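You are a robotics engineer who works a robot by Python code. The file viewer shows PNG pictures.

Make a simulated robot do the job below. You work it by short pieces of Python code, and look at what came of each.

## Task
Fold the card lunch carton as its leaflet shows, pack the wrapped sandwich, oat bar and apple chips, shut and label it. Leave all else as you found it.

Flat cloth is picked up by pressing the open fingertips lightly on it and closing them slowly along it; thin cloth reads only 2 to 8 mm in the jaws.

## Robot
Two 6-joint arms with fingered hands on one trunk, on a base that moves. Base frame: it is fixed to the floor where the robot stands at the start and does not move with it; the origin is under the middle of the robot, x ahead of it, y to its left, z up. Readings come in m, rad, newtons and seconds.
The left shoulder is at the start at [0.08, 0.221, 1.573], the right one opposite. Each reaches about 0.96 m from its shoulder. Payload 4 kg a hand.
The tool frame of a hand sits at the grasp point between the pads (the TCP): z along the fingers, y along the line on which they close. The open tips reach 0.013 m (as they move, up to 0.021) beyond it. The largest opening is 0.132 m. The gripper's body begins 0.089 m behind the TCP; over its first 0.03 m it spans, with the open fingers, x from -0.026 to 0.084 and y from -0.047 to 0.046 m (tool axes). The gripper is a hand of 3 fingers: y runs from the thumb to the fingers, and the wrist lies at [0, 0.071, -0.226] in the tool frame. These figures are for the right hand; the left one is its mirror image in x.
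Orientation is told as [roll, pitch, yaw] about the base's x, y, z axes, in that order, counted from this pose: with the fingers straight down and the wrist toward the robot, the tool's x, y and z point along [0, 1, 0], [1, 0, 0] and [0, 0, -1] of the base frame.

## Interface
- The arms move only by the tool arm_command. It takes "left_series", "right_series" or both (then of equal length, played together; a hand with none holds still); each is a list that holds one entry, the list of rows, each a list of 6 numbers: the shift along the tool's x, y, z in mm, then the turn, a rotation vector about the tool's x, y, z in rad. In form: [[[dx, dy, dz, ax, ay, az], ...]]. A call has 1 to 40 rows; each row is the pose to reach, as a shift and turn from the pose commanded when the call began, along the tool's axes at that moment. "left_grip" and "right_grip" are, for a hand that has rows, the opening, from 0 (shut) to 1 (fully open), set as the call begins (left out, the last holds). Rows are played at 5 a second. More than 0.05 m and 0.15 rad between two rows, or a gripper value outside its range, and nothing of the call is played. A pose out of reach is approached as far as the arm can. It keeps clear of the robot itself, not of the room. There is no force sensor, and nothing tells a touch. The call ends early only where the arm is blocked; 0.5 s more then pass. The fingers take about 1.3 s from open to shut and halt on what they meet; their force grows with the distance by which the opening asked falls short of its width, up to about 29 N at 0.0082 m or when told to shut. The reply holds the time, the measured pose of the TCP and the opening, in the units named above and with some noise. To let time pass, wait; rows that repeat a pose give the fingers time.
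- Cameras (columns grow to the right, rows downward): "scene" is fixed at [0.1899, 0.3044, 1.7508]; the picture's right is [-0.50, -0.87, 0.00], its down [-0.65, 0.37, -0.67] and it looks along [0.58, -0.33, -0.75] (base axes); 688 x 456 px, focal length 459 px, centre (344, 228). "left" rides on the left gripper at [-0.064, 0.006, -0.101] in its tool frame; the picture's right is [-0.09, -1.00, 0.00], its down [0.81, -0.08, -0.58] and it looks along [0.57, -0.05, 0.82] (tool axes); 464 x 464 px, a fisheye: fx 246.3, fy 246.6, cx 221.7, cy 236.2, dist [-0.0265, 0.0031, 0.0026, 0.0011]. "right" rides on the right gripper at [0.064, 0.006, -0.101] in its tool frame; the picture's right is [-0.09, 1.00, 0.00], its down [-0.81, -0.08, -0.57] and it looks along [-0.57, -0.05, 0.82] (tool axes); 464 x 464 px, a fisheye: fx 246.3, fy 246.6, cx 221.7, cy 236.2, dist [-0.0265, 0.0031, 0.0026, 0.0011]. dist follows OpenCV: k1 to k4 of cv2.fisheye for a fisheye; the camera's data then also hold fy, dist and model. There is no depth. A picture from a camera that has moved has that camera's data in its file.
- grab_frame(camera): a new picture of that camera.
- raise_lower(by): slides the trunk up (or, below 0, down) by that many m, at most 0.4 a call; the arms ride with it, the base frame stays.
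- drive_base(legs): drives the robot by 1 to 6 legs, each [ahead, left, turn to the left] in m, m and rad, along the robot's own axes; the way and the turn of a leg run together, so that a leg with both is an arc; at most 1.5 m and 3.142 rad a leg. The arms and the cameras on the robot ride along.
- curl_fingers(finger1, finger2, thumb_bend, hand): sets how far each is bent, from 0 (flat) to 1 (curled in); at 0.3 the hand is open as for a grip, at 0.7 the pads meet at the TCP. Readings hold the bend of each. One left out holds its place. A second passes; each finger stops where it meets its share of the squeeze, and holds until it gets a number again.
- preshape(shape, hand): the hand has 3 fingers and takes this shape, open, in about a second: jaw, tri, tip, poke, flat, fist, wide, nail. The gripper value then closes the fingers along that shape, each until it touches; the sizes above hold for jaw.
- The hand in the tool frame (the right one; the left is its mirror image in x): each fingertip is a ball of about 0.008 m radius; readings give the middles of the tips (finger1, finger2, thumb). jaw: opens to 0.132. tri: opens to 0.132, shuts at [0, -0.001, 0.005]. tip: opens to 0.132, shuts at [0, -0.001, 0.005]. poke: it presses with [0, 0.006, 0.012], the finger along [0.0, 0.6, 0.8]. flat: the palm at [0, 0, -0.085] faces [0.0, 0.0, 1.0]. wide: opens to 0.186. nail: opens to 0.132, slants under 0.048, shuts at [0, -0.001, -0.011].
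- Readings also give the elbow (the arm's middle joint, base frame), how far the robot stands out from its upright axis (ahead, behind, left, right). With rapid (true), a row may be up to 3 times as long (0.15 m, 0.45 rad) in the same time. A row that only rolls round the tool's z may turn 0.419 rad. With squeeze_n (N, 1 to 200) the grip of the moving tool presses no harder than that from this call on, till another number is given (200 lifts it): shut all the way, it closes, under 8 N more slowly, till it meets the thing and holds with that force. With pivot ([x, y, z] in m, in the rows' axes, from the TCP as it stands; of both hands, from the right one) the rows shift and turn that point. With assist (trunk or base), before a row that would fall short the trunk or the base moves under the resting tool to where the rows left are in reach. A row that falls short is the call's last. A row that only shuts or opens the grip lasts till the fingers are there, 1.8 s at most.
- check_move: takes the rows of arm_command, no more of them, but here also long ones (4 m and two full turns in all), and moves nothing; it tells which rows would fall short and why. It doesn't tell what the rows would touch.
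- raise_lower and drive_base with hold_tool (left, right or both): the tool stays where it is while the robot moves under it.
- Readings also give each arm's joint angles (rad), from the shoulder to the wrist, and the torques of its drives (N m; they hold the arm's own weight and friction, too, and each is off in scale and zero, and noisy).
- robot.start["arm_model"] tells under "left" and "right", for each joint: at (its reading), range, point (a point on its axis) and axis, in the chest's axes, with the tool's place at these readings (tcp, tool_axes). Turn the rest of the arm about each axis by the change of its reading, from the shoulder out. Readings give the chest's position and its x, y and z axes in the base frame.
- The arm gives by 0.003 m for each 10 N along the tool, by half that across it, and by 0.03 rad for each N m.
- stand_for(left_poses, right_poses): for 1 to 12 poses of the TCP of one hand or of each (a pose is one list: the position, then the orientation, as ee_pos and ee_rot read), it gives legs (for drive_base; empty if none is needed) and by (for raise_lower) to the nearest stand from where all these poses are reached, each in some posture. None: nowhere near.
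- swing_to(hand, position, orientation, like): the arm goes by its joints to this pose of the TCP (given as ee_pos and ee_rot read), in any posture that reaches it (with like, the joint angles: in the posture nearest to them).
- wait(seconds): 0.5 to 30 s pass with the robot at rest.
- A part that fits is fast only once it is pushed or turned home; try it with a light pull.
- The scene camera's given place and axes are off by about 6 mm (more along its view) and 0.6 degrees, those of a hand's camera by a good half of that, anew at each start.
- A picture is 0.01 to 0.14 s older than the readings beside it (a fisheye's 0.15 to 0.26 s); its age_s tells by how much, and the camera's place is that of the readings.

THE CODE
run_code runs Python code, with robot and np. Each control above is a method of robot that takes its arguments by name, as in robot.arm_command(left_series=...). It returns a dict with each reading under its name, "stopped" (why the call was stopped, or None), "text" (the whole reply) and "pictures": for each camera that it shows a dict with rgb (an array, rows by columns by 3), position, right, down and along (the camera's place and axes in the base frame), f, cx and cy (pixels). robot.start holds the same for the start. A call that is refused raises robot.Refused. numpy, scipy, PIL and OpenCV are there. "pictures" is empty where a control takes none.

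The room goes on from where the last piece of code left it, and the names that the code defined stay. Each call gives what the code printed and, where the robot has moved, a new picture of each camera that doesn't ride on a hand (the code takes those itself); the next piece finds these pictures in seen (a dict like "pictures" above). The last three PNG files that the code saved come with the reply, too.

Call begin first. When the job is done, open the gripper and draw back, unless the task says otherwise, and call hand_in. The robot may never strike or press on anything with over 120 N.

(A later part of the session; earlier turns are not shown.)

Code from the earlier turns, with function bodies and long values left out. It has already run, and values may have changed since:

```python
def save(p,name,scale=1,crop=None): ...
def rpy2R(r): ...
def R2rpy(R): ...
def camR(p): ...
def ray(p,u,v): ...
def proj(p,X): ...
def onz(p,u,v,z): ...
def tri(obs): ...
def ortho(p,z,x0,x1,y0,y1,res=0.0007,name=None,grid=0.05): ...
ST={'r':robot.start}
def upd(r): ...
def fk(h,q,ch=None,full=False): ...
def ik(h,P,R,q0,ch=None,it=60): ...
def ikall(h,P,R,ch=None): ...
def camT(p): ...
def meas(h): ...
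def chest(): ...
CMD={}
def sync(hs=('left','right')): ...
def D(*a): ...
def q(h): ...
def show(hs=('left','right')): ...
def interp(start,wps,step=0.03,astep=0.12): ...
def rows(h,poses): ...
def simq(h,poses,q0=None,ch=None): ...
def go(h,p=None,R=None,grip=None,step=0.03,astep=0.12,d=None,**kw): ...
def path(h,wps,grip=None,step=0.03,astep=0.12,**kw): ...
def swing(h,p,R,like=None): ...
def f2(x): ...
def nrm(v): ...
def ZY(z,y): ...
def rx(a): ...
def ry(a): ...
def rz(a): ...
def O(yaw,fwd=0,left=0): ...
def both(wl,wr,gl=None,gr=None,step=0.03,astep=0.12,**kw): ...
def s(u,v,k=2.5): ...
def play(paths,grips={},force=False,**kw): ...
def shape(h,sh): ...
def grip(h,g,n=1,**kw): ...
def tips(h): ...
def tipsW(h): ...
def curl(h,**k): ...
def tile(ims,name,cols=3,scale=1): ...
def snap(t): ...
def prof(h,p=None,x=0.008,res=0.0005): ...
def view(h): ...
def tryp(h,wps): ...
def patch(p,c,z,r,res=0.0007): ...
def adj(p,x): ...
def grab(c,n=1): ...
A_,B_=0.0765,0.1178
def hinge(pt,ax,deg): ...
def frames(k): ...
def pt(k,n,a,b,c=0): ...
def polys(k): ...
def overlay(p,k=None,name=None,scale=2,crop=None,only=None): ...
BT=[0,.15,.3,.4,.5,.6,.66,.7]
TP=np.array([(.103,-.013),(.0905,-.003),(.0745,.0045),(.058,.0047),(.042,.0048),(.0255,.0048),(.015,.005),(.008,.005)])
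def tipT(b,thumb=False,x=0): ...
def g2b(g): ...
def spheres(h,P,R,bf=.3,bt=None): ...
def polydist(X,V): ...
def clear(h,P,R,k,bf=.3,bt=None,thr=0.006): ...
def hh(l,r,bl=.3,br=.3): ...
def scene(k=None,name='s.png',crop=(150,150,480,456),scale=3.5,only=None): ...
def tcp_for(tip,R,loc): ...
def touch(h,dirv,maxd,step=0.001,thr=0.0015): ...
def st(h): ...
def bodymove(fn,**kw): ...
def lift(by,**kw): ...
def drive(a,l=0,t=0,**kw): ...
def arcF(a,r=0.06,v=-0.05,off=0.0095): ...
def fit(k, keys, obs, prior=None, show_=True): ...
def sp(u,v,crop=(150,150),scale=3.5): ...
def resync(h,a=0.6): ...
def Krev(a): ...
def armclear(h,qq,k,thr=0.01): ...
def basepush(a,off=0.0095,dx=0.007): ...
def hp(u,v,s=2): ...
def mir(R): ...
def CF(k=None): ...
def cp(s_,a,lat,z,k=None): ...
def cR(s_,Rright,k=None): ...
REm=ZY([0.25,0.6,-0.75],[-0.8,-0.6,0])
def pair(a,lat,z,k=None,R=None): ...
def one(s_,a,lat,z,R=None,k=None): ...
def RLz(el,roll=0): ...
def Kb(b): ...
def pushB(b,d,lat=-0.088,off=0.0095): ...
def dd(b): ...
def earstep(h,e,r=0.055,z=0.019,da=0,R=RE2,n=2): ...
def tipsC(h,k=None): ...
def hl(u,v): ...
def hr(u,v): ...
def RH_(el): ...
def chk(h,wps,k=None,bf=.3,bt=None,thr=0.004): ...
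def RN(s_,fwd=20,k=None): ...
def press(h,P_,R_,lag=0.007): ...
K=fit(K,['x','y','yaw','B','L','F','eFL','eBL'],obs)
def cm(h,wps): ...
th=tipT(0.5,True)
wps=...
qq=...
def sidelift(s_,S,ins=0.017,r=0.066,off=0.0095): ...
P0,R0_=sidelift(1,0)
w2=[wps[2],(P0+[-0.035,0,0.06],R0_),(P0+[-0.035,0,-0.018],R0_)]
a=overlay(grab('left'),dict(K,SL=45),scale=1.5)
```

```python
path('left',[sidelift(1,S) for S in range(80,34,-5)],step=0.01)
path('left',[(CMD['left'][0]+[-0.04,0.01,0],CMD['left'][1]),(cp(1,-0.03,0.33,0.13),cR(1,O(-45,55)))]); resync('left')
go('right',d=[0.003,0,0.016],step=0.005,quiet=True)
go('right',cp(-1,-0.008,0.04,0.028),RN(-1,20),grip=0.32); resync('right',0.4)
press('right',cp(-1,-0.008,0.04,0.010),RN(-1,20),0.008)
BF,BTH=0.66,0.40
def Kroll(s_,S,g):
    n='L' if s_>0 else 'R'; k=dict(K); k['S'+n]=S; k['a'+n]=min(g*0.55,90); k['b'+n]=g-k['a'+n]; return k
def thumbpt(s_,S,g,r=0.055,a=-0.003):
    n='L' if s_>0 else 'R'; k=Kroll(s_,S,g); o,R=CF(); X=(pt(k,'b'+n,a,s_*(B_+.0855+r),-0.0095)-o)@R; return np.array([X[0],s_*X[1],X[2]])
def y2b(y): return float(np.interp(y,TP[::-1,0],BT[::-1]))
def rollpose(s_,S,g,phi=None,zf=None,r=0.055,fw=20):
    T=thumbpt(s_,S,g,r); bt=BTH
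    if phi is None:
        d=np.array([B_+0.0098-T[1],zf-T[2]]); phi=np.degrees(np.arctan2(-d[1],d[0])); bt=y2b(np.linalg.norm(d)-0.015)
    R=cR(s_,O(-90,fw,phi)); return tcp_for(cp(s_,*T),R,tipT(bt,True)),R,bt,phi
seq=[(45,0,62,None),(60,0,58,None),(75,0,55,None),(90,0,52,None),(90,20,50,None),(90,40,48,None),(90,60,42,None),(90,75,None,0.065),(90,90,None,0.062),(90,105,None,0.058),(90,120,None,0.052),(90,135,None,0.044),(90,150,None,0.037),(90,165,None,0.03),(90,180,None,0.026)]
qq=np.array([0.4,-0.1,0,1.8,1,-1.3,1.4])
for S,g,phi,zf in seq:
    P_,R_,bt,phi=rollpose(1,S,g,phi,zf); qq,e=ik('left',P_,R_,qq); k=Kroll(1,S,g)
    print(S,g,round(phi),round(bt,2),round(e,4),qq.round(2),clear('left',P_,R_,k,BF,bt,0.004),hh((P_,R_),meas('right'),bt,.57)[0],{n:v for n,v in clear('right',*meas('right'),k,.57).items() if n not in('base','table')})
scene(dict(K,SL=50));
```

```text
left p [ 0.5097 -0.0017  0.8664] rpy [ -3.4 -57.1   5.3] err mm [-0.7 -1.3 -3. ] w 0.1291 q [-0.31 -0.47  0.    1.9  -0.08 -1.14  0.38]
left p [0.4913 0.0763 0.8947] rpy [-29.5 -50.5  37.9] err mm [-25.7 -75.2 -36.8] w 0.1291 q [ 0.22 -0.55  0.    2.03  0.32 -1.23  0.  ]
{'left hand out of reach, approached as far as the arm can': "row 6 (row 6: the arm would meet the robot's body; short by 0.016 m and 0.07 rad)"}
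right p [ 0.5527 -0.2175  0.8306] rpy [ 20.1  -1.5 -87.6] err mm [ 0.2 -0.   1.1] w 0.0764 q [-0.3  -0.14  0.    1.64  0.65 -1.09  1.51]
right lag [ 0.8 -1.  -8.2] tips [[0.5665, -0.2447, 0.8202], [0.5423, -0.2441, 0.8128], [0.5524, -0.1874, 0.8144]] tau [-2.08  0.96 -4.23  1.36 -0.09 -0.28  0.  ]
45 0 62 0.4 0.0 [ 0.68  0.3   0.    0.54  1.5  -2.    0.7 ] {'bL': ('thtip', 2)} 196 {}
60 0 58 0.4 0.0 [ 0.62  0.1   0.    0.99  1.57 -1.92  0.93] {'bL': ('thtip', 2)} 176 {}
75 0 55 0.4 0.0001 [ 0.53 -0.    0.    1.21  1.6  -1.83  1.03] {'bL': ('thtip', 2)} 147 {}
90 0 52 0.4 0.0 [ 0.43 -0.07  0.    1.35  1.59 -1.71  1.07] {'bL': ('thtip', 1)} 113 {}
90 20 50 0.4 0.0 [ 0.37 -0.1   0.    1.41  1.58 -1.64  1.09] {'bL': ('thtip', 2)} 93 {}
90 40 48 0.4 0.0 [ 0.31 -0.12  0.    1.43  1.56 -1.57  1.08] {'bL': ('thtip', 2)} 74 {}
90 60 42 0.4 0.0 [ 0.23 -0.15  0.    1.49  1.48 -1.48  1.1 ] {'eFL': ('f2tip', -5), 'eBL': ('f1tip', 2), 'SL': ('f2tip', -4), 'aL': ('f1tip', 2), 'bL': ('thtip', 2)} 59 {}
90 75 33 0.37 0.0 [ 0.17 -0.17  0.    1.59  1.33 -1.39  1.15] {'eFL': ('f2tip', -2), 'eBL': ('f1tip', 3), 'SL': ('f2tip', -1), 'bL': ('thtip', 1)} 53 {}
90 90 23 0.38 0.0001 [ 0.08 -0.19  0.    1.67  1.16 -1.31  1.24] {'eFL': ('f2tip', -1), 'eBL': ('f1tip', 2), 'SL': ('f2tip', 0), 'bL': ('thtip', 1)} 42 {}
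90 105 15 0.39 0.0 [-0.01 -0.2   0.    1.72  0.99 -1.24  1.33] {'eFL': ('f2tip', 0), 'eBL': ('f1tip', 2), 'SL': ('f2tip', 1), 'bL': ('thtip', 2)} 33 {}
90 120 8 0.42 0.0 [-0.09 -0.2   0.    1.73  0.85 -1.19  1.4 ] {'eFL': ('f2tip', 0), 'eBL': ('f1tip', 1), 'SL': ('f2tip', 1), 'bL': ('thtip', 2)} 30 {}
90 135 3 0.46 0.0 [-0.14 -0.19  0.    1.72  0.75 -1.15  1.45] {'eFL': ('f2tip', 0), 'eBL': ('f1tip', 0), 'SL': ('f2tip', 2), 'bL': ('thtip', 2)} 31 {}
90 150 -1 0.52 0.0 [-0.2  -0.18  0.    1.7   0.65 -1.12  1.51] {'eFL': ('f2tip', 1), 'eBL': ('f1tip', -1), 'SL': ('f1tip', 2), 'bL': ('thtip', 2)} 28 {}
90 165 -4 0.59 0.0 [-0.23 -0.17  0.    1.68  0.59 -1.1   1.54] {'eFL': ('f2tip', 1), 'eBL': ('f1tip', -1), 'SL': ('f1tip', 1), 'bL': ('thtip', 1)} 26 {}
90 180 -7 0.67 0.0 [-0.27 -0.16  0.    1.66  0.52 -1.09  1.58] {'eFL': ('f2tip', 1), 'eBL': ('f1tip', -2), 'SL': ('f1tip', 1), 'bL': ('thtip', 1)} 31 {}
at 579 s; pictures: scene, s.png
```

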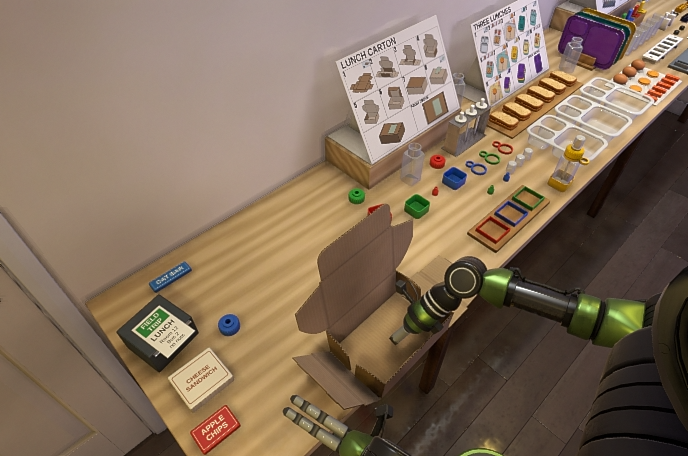

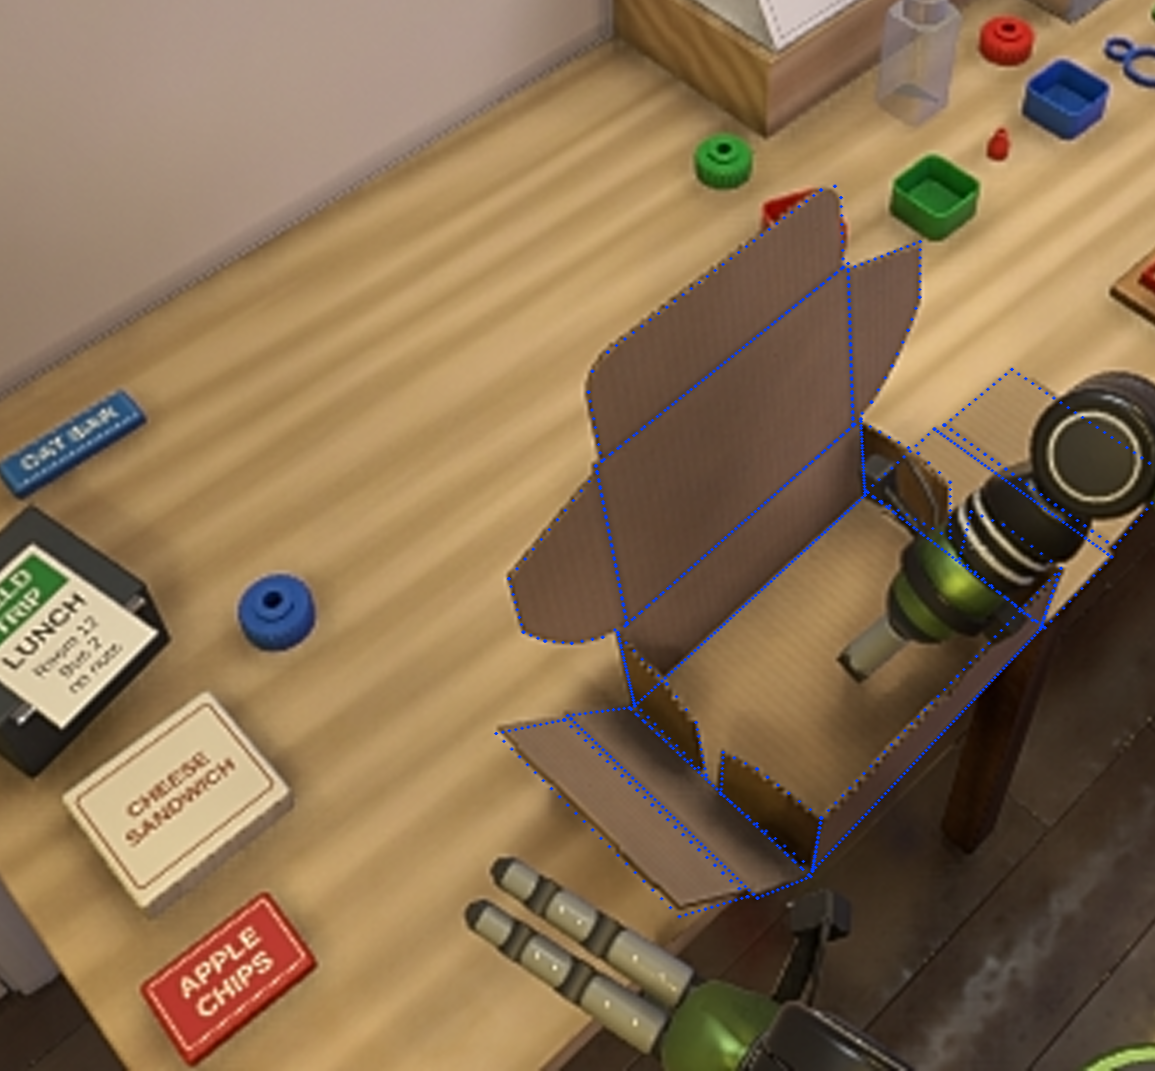

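```python
K['SL']=52; sync(['left'])
Pa,Ra,_,_=rollpose(1,40,0,55,fw=35)
wps=[(CMD['left'][0]+[0.03,0.04,0.01],rz(-15)@CMD['left'][1]),([0.58,0.16,0.93],O(45,40,-15)),(Pa+[0,0.035,0.02],Ra)]
chk('left',wps,bf=.05,bt=.5); cm('left',wps)
print(clear('left',Pa,Ra,K,BF,BTH),ik('left',Pa,Ra,[.6,.2,0,.8,1.5,-1.8,.8]))
```

```text
left ik 0.0 [ 0.81  0.1   0.    0.92  1.55 -1.92  0.71] min q2 -0.5 {'table': ('f2d', -9)}
{'stopped': None, 'left hand would fall short': "row 1, 2, 3, 4, 5, 6, 7, 8, 9, 10, 11, 12, 13, 14, 15, 16, 17 (row 1: the arm would meet the robot's body; short by 0.026 m and 0.14 rad; another posture of the arm reaches the last pose; with assist the robot looks for a place from which the rows are in reach)", 'left fingertips at the last pose, as now bent (base frame)': [[0.487, 0.316, 0.787], [0.472, 0.299, 0.779], [0.515, 0.22, 0.89]]}
{'table': ('f2p', 4)} (array([ 0.7372,  0.0771,  0.    ,  0.8821,  1.5721, -1.8593,  0.6423]), np.float64(8.117847804820751e-06))
at 579 s; pictures: scene
```

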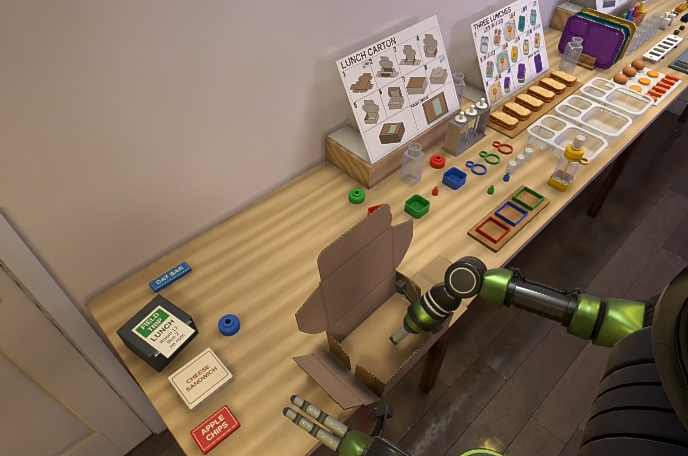

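```python
drive(-0.07,hold_tool='both'); st('right')
curl('left',finger1=BF,finger2=BF,thumb_bend=BTH)
Pa,Ra,_,_=rollpose(1,45,0,48,fw=28)
wps=[(CMD['left'][0]+[0.03,0.05,0.02],rz(-10)@CMD['left'][1]),([0.56,0.16,0.92],O(50,40,-15)),(Pa+[0,0.035,0.01],Ra)]
chk('left',wps,bf=BF,bt=BTH); cm('left',wps)
print(clear('left',Pa,Ra,K,BF,BTH,0.02),ik('left',Pa,Ra,[.6,.2,0,.8,1.5,-1.8,.8]))
```

```text
chest [ 0.0197 -0.1586  1.4827] heading [0.0547, -0.1523, 0.234]
right lag [ 0.8 -1.  -8.2] tips [[0.5671, -0.2421, 0.8208], [0.5443, -0.2434, 0.8122], [0.5528, -0.1849, 0.8152]] tau [-0.29  4.02 -4.09  1.98 -0.84  0.55 -0.42]
left ik 0.0 [ 0.65  0.24  0.    0.87  1.48 -1.8   0.79] min q2 -0.34 {}
{'stopped': None, 'every row is in reach': '', 'left fingertips at the last pose, as now bent (base frame)': [[0.512, 0.259, 0.852], [0.494, 0.246, 0.844], [0.515, 0.206, 0.903]]}
{'bL': ('thd', 18)} (array([ 0.5801,  0.1955,  0.    ,  0.9029,  1.5113, -1.739 ,  0.7777]), np.float64(6.874399424905295e-05))
at 584 s; pictures: scene
```

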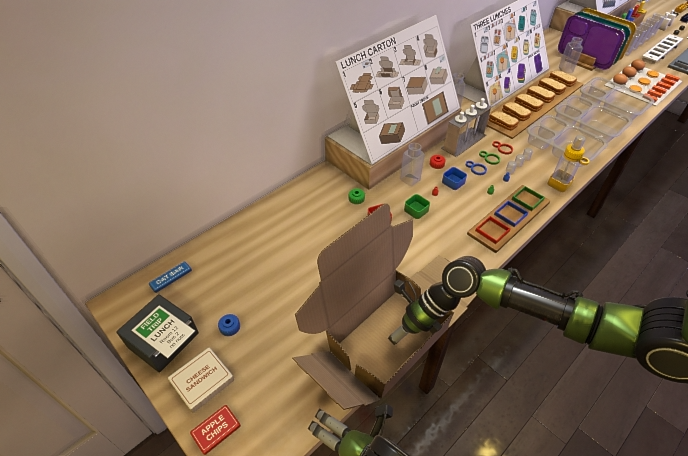

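```python
path('left',wps); resync('left')
def rp(s_,S,g,phi=None,zf=None,**kw): return rollpose(s_,S,g,phi,zf,**kw)[:2]
path('left',[(Pa,Ra)]+[rp(1,S,0,48,fw=28-8*(S-45)/45) for S in range(50,91,5)],step=0.01)
a=overlay(grab('left'),Kroll(1,90,0),scale=1.5)
path('left',[rp(1,90,g,48-g*0.1) for g in range(5,46,5)],step=0.008); st('left'); st('right')
k=Kroll(1,90,45)
tile([a,overlay(grab('left'),k,scale=1.5)],'a.png',2); overlay(grab('right'),k,'b.png',1.5); scene(k);
```

```text
left p [0.5455 0.1233 0.862 ] rpy [-27.8  48.1  92.4] err mm [ 1.4  0.1 -1.8] w 0.0591 q [ 0.65  0.24  0.    0.88  1.48 -1.8   0.79]
left p [ 0.5495 -0.008   0.9022] rpy [-20.3  48.1  91.8] err mm [1.3 0.1 0.3] w 0.061 q [ 0.35  0.07  0.    1.25  1.56 -1.62  1.08]
left p [ 0.5486 -0.0491  0.8949] rpy [-19.9  43.8  92.2] err mm [-1.2  0.9 -0.3] w 0.0534 q [ 0.23  0.02  0.    1.33  1.51 -1.48  1.11]
left lag [ 1.2 -0.9  0.3] tips [[0.5617, -0.0395, 0.883], [0.5389, -0.0452, 0.8773], [0.5521, -0.0916, 0.9259]] tau [-1.49  7.15 -0.26  5.76  1.   -0.03  0.11]
right lag [-0.6 -0.3 -8.6] tips [[0.5686, -0.2429, 0.8212], [0.545, -0.2447, 0.813], [0.5542, -0.1856, 0.8155]] tau [-1.67  8.28 -4.11  6.27  0.46  0.25 -0.21]
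at 596 s; pictures: scene, a.png, b.png, s.png
```

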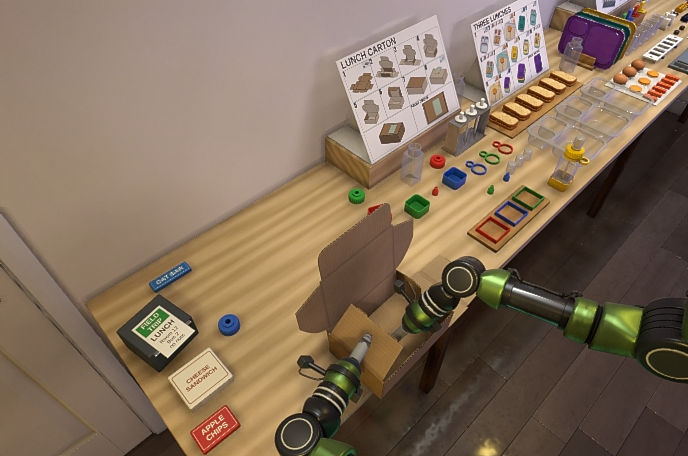

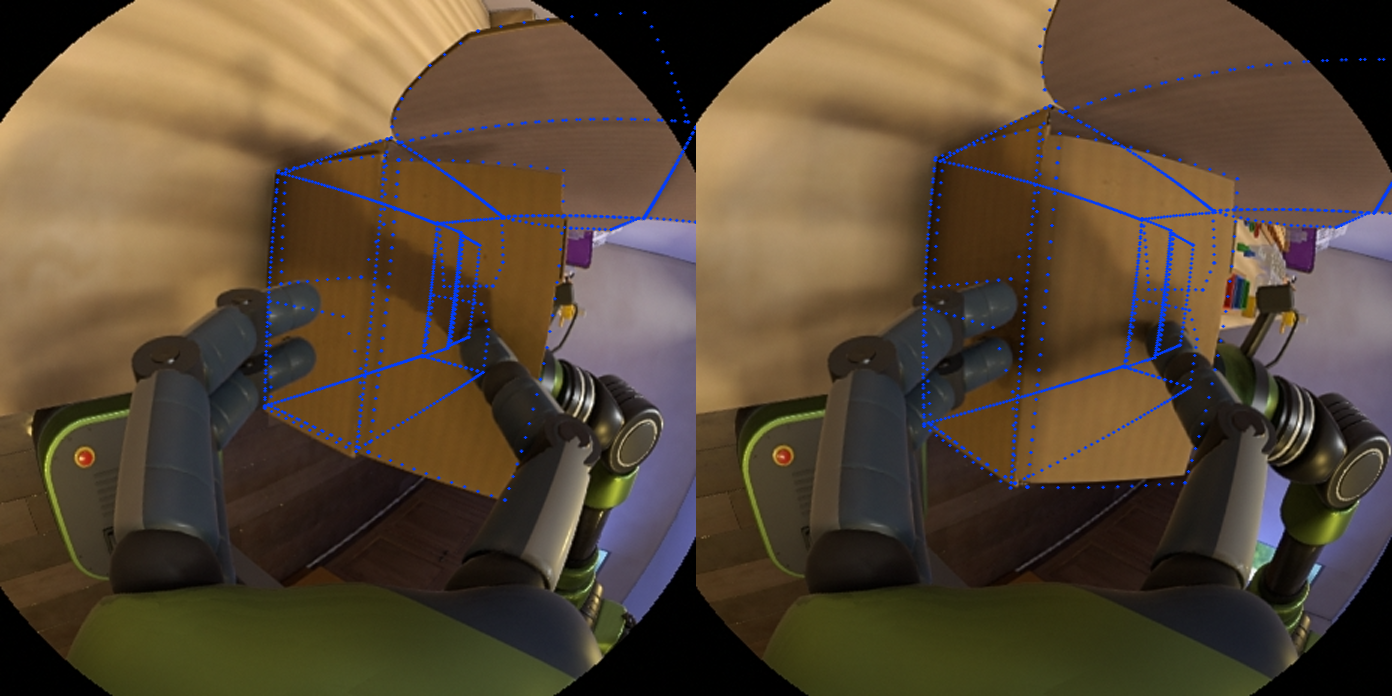

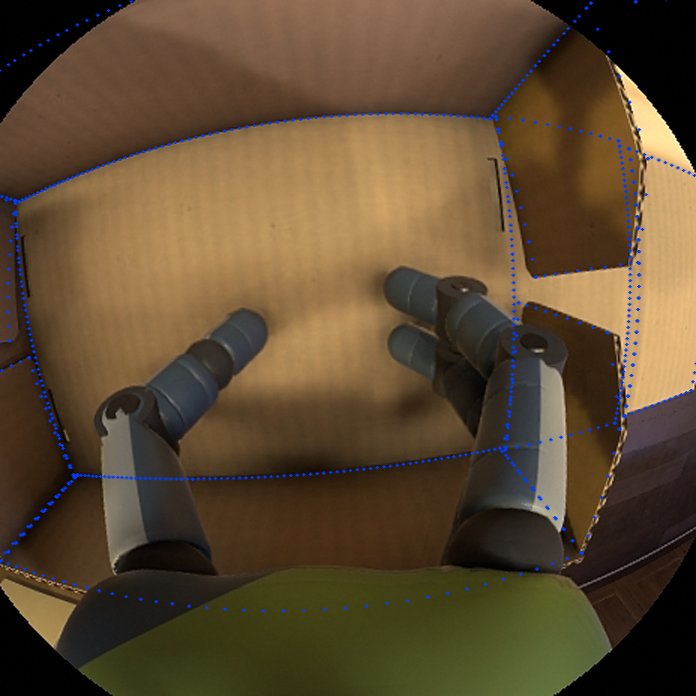

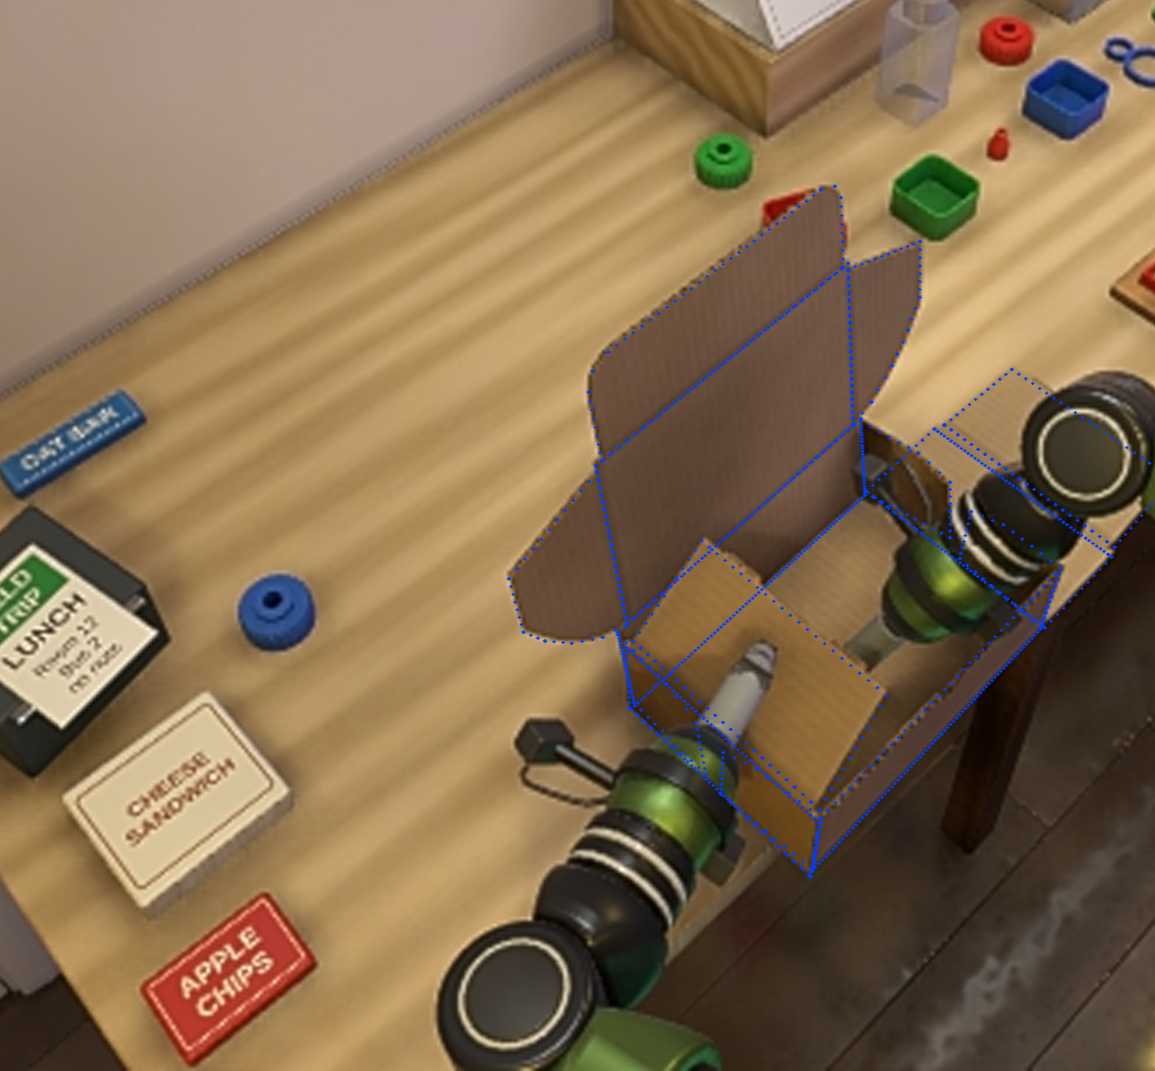

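```python
def rollstep(h,g,zf,r=0.055,out=0.0,n=1):
    s_=1 if h=='left' else -1
    P_,R_,bt,phi=rollpose(s_,90,g,None,zf,r=r); P_=P_+CF()[1]@np.array([0,s_*out,0])
    path(h,[(P_,R_)],step=0.006,astep=0.06,quiet=True); curl(h,thumb_bend=float(bt))
    print(g,'bt',round(bt,2),'tips',tipsC(h),'want',thumbpt(s_,90,g,r),'lag',((CMD[h][0]-meas(h)[0])*1000).round(1))
path('left',[rp(1,90,52,41,r=0.056),rp(1,90,60,37,r=0.057),rp(1,90,68,33,r=0.058)],step=0.006,quiet=True)
for g,zf in ((78,0.065),(88,0.063),(98,0.06),(108,0.057)): rollstep('left',g,zf,0.056,0.001)
k=Kroll(1,90,108); tile([overlay(grab('left'),k,scale=1.5),overlay(grab('right'),k,scale=1.5)],'a.png',2); scene(k,crop=(280,280,460,430),scale=6);
```

```text
78 bt 0.37 tips [[0.0085, 0.1304, 0.0683], [-0.0142, 0.1278, 0.0627], [-0.0028, 0.0701, 0.0965]] want [-0.003   0.0596  0.1043] lag [ 0.5 -0.9 -1.3]
88 bt 0.37 tips [[0.0084, 0.1306, 0.0658], [-0.0142, 0.1276, 0.0601], [-0.0032, 0.0579, 0.0937]] want [-0.003   0.0562  0.0943] lag [ 0.5 -1.4 -0.8]
98 bt 0.38 tips [[0.0069, 0.1277, 0.0623], [-0.0163, 0.1258, 0.0557], [-0.0056, 0.0537, 0.0854]] want [-0.003   0.0546  0.0838] lag [ 1.9  1.4 -0.2]
108 bt 0.39 tips [[0.0092, 0.1287, 0.0601], [-0.014, 0.1274, 0.0533], [-0.0038, 0.0473, 0.0799]] want [-0.003   0.0547  0.0733] lag [-0.3  0.1 -0.8]
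at 610 s; pictures: scene, a.png, s.png
```

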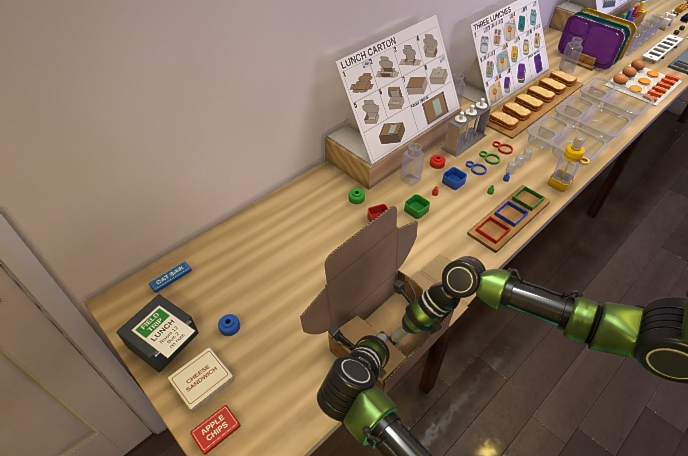

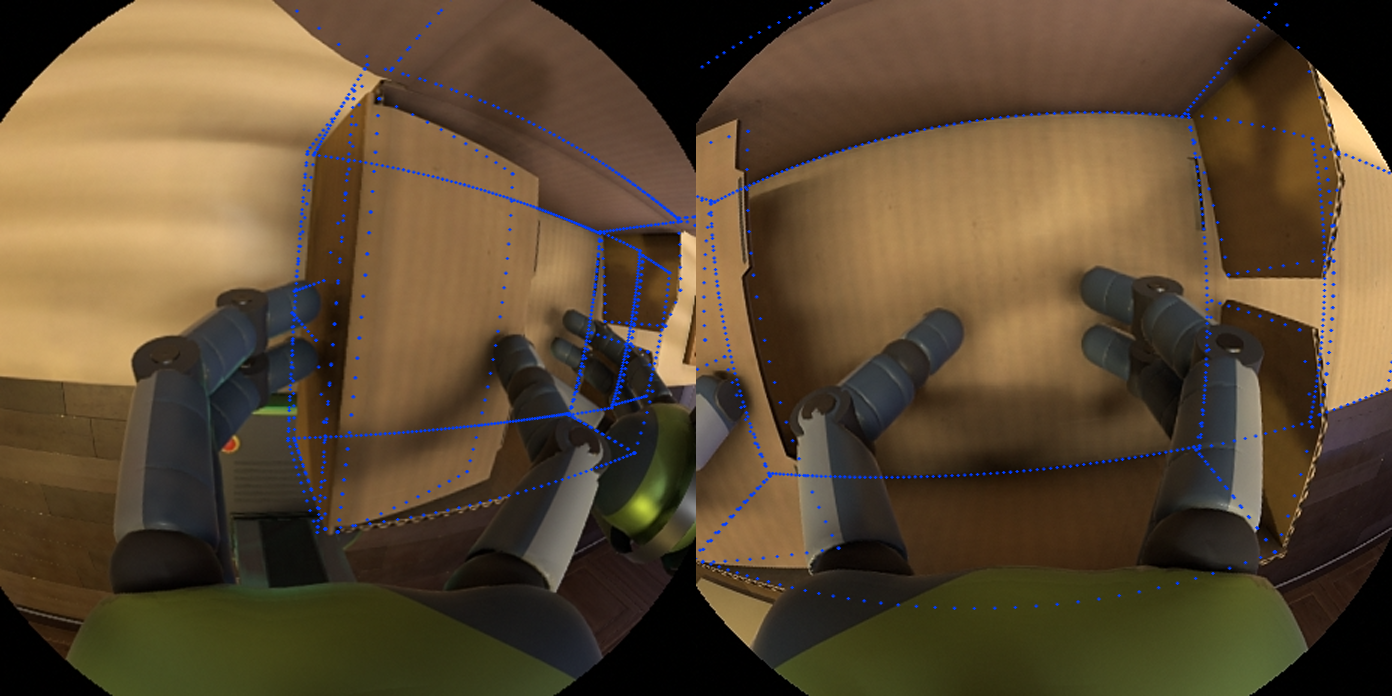

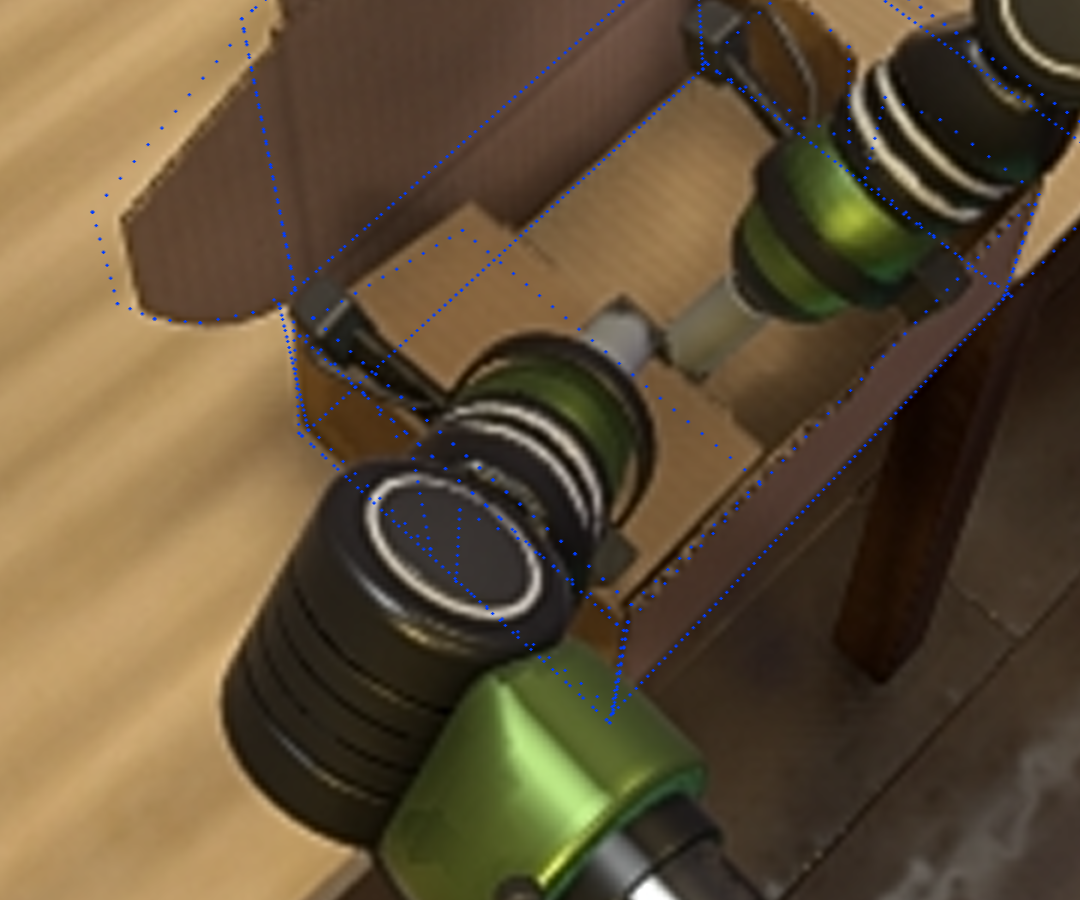

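```python
for g,zf in ((116,0.056),(126,0.052),(136,0.047)): rollstep('left',g,zf,0.046,0.001)
k=Kroll(1,90,125); k['B']=86; tile([overlay(grab('left'),k,scale=1.5),overlay(grab('right'),k,scale=1.5)],'a.png',2); st('left')
```

```text
116 bt 0.46 tips [[0.0091, 0.1276, 0.0568], [-0.0141, 0.1263, 0.05], [-0.0035, 0.0686, 0.0683]] want [-0.003   0.0651  0.0694] lag [-0.2  1.3  1.5]
126 bt 0.48 tips [[0.0078, 0.1288, 0.0541], [-0.0154, 0.128, 0.0473], [-0.0044, 0.0591, 0.064]] want [-0.003   0.0675  0.061 ] lag [ 1.1 -0.1  0.2]
136 bt 0.5 tips [[0.0078, 0.1271, 0.0486], [-0.0154, 0.1266, 0.0417], [-0.0046, 0.0685, 0.0538]] want [-0.003   0.0713  0.0531] lag [1.  1.5 0.7]
left lag [1.  1.5 0.7] tips [[0.5622, -0.0499, 0.8501], [0.5391, -0.0512, 0.8432], [0.552, -0.109, 0.8553]] tau [ 1.16  7.14 -0.15  6.31  0.02  0.69 -0.04]
at 617 s; pictures: scene, a.png
```

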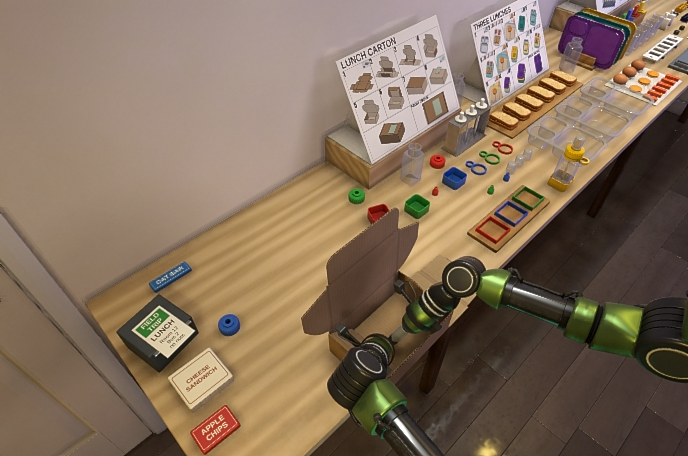

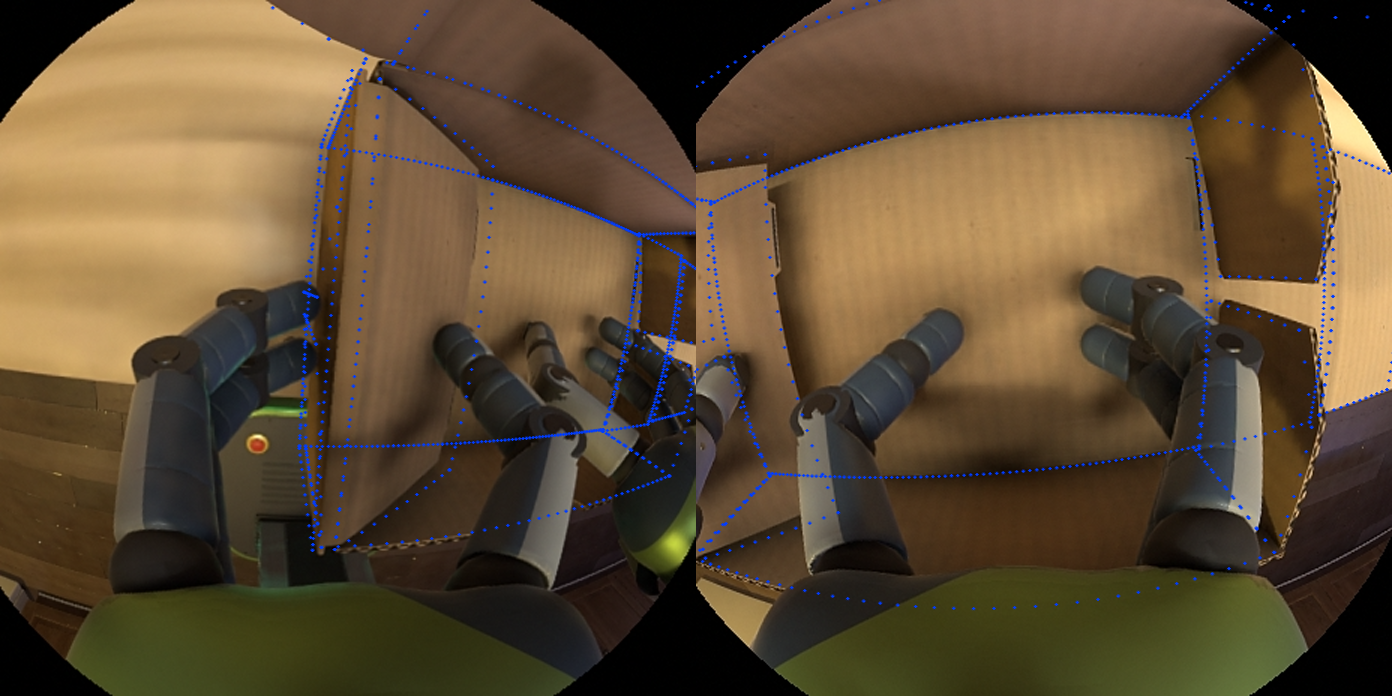

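```python
K['B']=87
for g,zf,r in ((146,0.041,0.049),(156,0.035,0.052),(166,0.030,0.054),(174,0.027,0.055)): rollstep('left',g,zf,r,0.001)
k=Kroll(1,90,170); tile([overlay(grab('left'),None,scale=1.5),overlay(grab('right'),None,scale=1.5)],'a.png',2); st('left')
```

```text
146 bt 0.52 tips [[0.0071, 0.1292, 0.0436], [-0.0166, 0.1285, 0.0365], [-0.0054, 0.0584, 0.0469]] want [-0.003   0.0746  0.0435] lag [ 1.7 -0.6 -0.3]
156 bt 0.56 tips [[0.006, 0.1267, 0.0402], [-0.0158, 0.1251, 0.0309], [-0.0053, 0.0559, 0.0349]] want [-0.003   0.08    0.0344] lag [1.4 0.2 0.7]
166 bt 0.6 tips [[0.0072, 0.1239, 0.0325], [-0.0149, 0.1242, 0.0241], [-0.0042, 0.0783, 0.0267]] want [-0.003   0.0875  0.0274] lag [1.  0.9 1.2]
174 bt 0.64 tips [[0.0077, 0.1302, 0.0294], [-0.0144, 0.1297, 0.0208], [-0.0039, 0.0906, 0.0231]] want [-0.003   0.0946  0.0238] lag [ 1.3 -0.7 -0. ]
left lag [ 1.3 -0.7 -0. ] tips [[0.5619, -0.0468, 0.8309], [0.54, -0.0482, 0.8223], [0.5518, -0.0869, 0.8246]] tau [-0.15  7.45 -0.12  5.58  0.89  0.5   0.05]
at 626 s; pictures: scene, a.png
```

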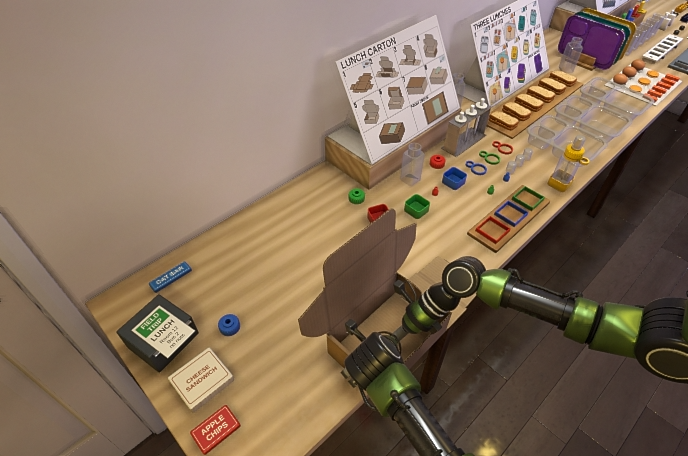

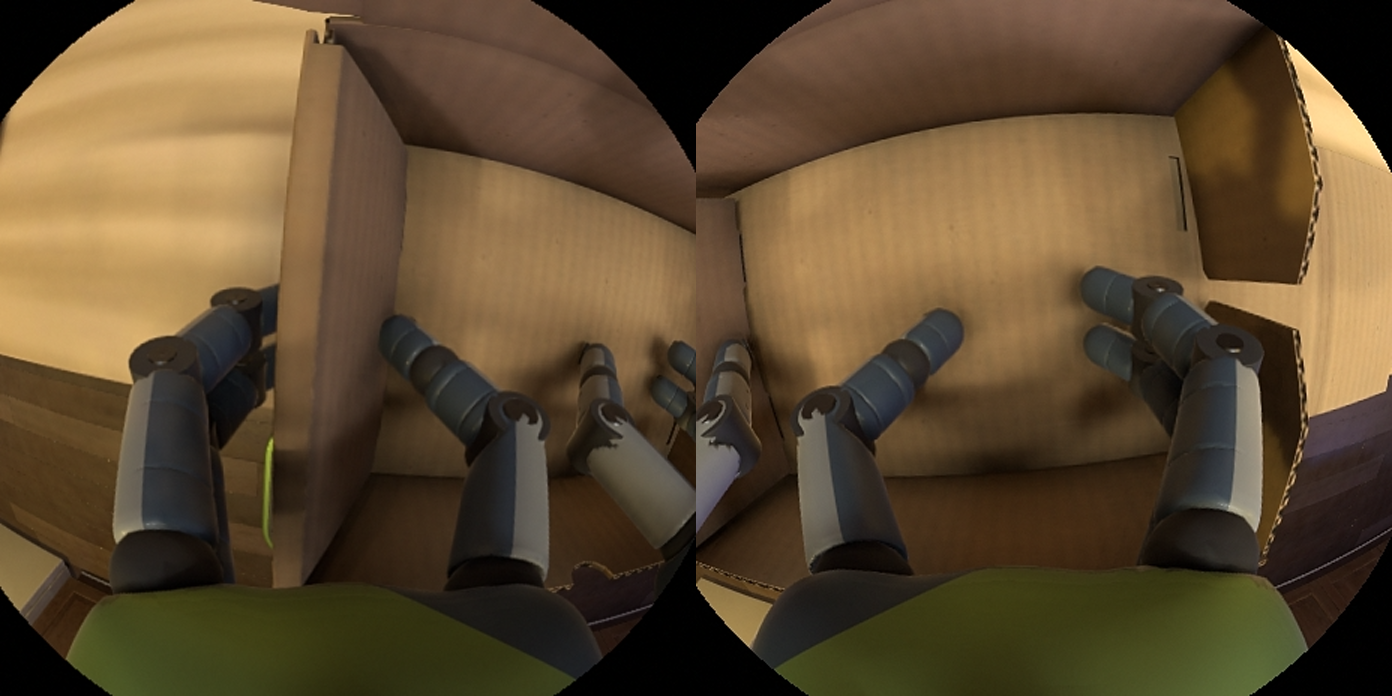

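```python
print(((CMD['left'][0]-CF()[0])@CF()[1]))
go('left',cp(1,-0.005,0.116,0.027),cR(1,O(-90,20,-3)),step=0.004,quiet=True)
grip('left',0.0,4,squeeze_n=10); upd(robot.wait(seconds=0.5)); print(tipsC('left'),ST['r']['left_grip_width']); st('left')
tile([overlay(grab('left',2),None,scale=1.5),overlay(grab('right',2),None,scale=1.5)],'a.png',2)
```

```text
[-0.0047  0.1132  0.0302]
[[0.0079, 0.1283, 0.0295], [-0.0142, 0.1279, 0.0198], [-0.0025, 0.0909, 0.0235]] 0.0175
left lag [-0.4  0.9 -2.1] tips [[0.5622, -0.0487, 0.831], [0.5402, -0.0499, 0.8213], [0.5532, -0.0865, 0.825]] tau [0.23 6.1  0.41 3.94 0.15 0.25 0.14]
at 629 s; pictures: scene, a.png
```

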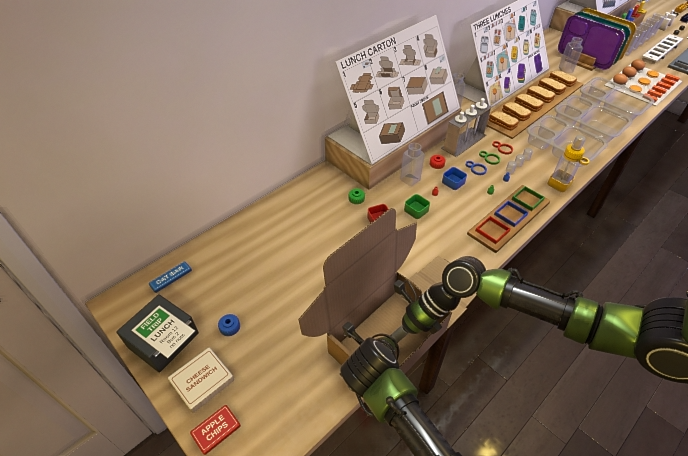

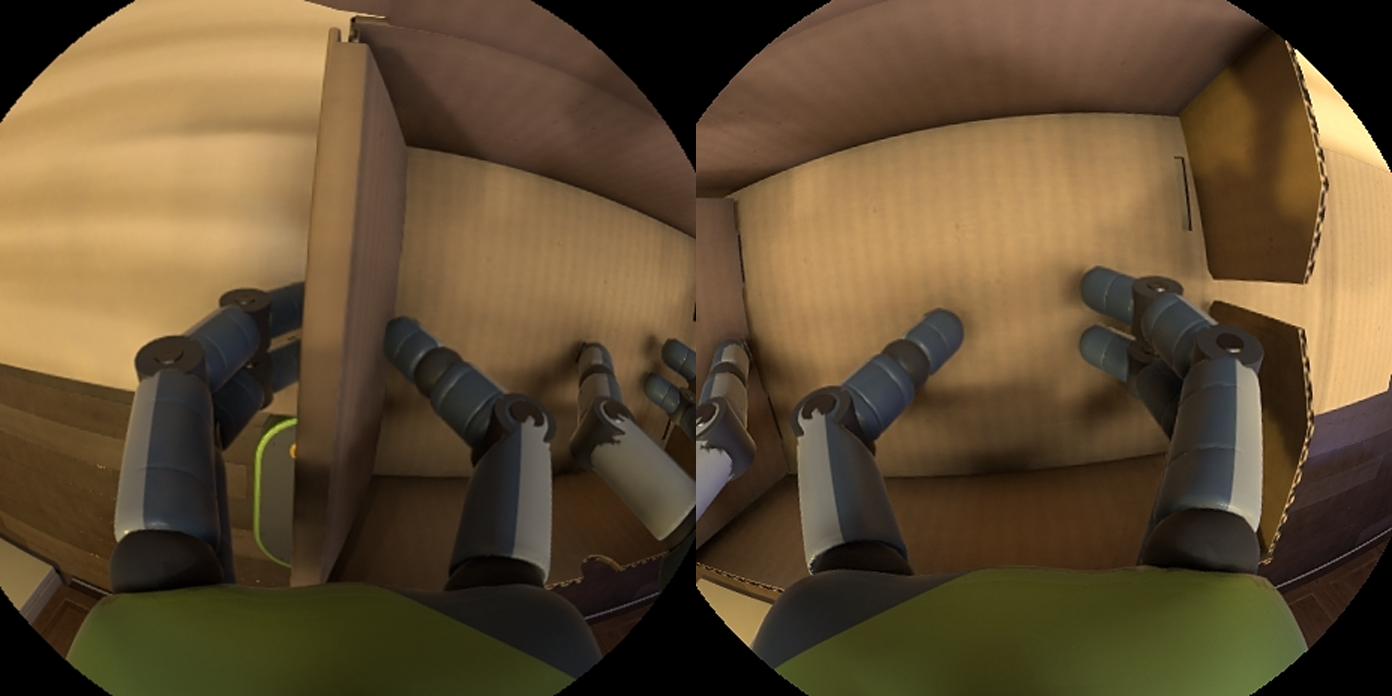

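```python
for n_ in (16,22):
    grip('left',0.0,4,squeeze_n=n_); upd(robot.wait(seconds=0.7)); print(n_,tipsC('left'),ST['r']['left_grip_width'])
    if ST['r']['left_grip_width']<0.009: break
tile([overlay(grab('left',2),None,scale=1.5),overlay(grab('right',2),None,scale=1.5)],'a.png',2)
```

```text
16 [[0.0075, 0.1283, 0.0292], [-0.0148, 0.1292, 0.0201], [-0.003, 0.0976, 0.0229]] 0.0169
22 [[0.0063, 0.1229, 0.0288], [-0.0151, 0.1238, 0.021], [-0.0043, 0.1021, 0.0232]] 0.0115
at 633 s; pictures: scene, a.png
```

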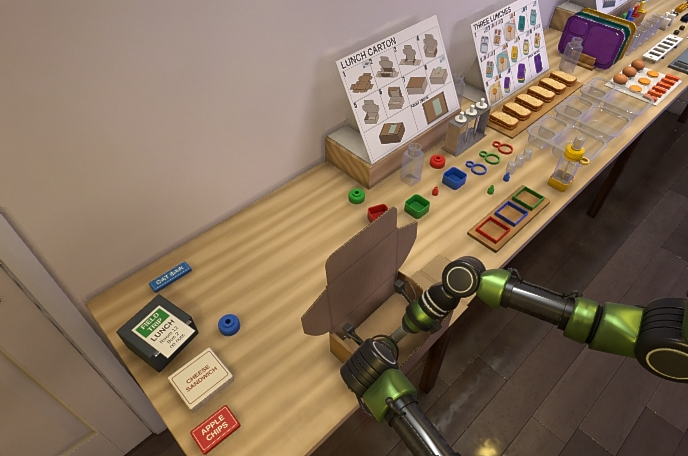

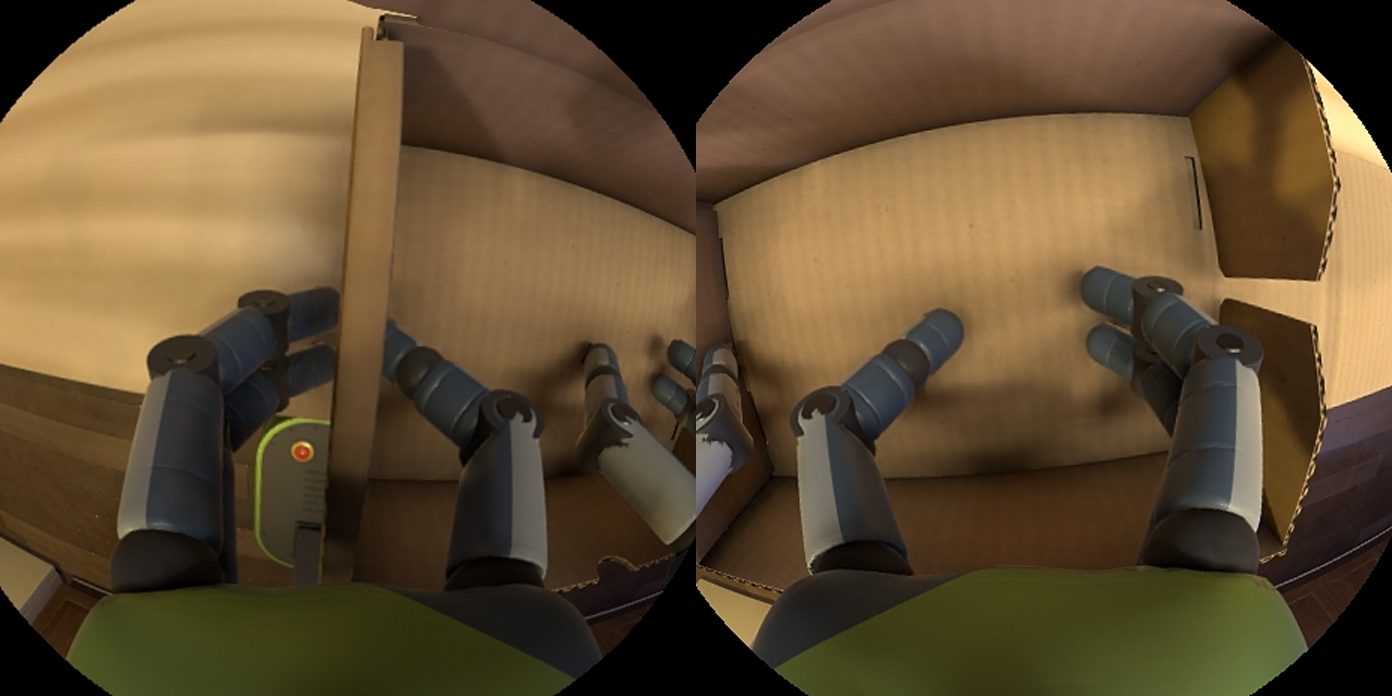

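```python
go('left',d=[0,0,-0.003],quiet=True,step=0.002); print(tipsC('left'),ST['r']['left_grip_width'])
go('left',d=[0,0,0.003],quiet=True,step=0.003)
for g in (0.12,0.2,0.3,0.45): grip('left',g,2,squeeze_n=200)
upd(robot.wait(seconds=1)); print(tipsC('left'))
go('left',d=[0,-0.012,0.0],quiet=True)
tile([overlay(grab('left',2),None,scale=1.5),overlay(grab('right',2),None,scale=1.5)],'a.png',2)
```

```text
[[0.0067, 0.1222, 0.0262], [-0.0146, 0.1232, 0.0184], [-0.0038, 0.1014, 0.0206]] 0.0115
[[0.0072, 0.1513, 0.0281], [-0.0161, 0.1523, 0.0206], [-0.005, 0.0768, 0.0209]]
at 641 s; pictures: scene, a.png
```

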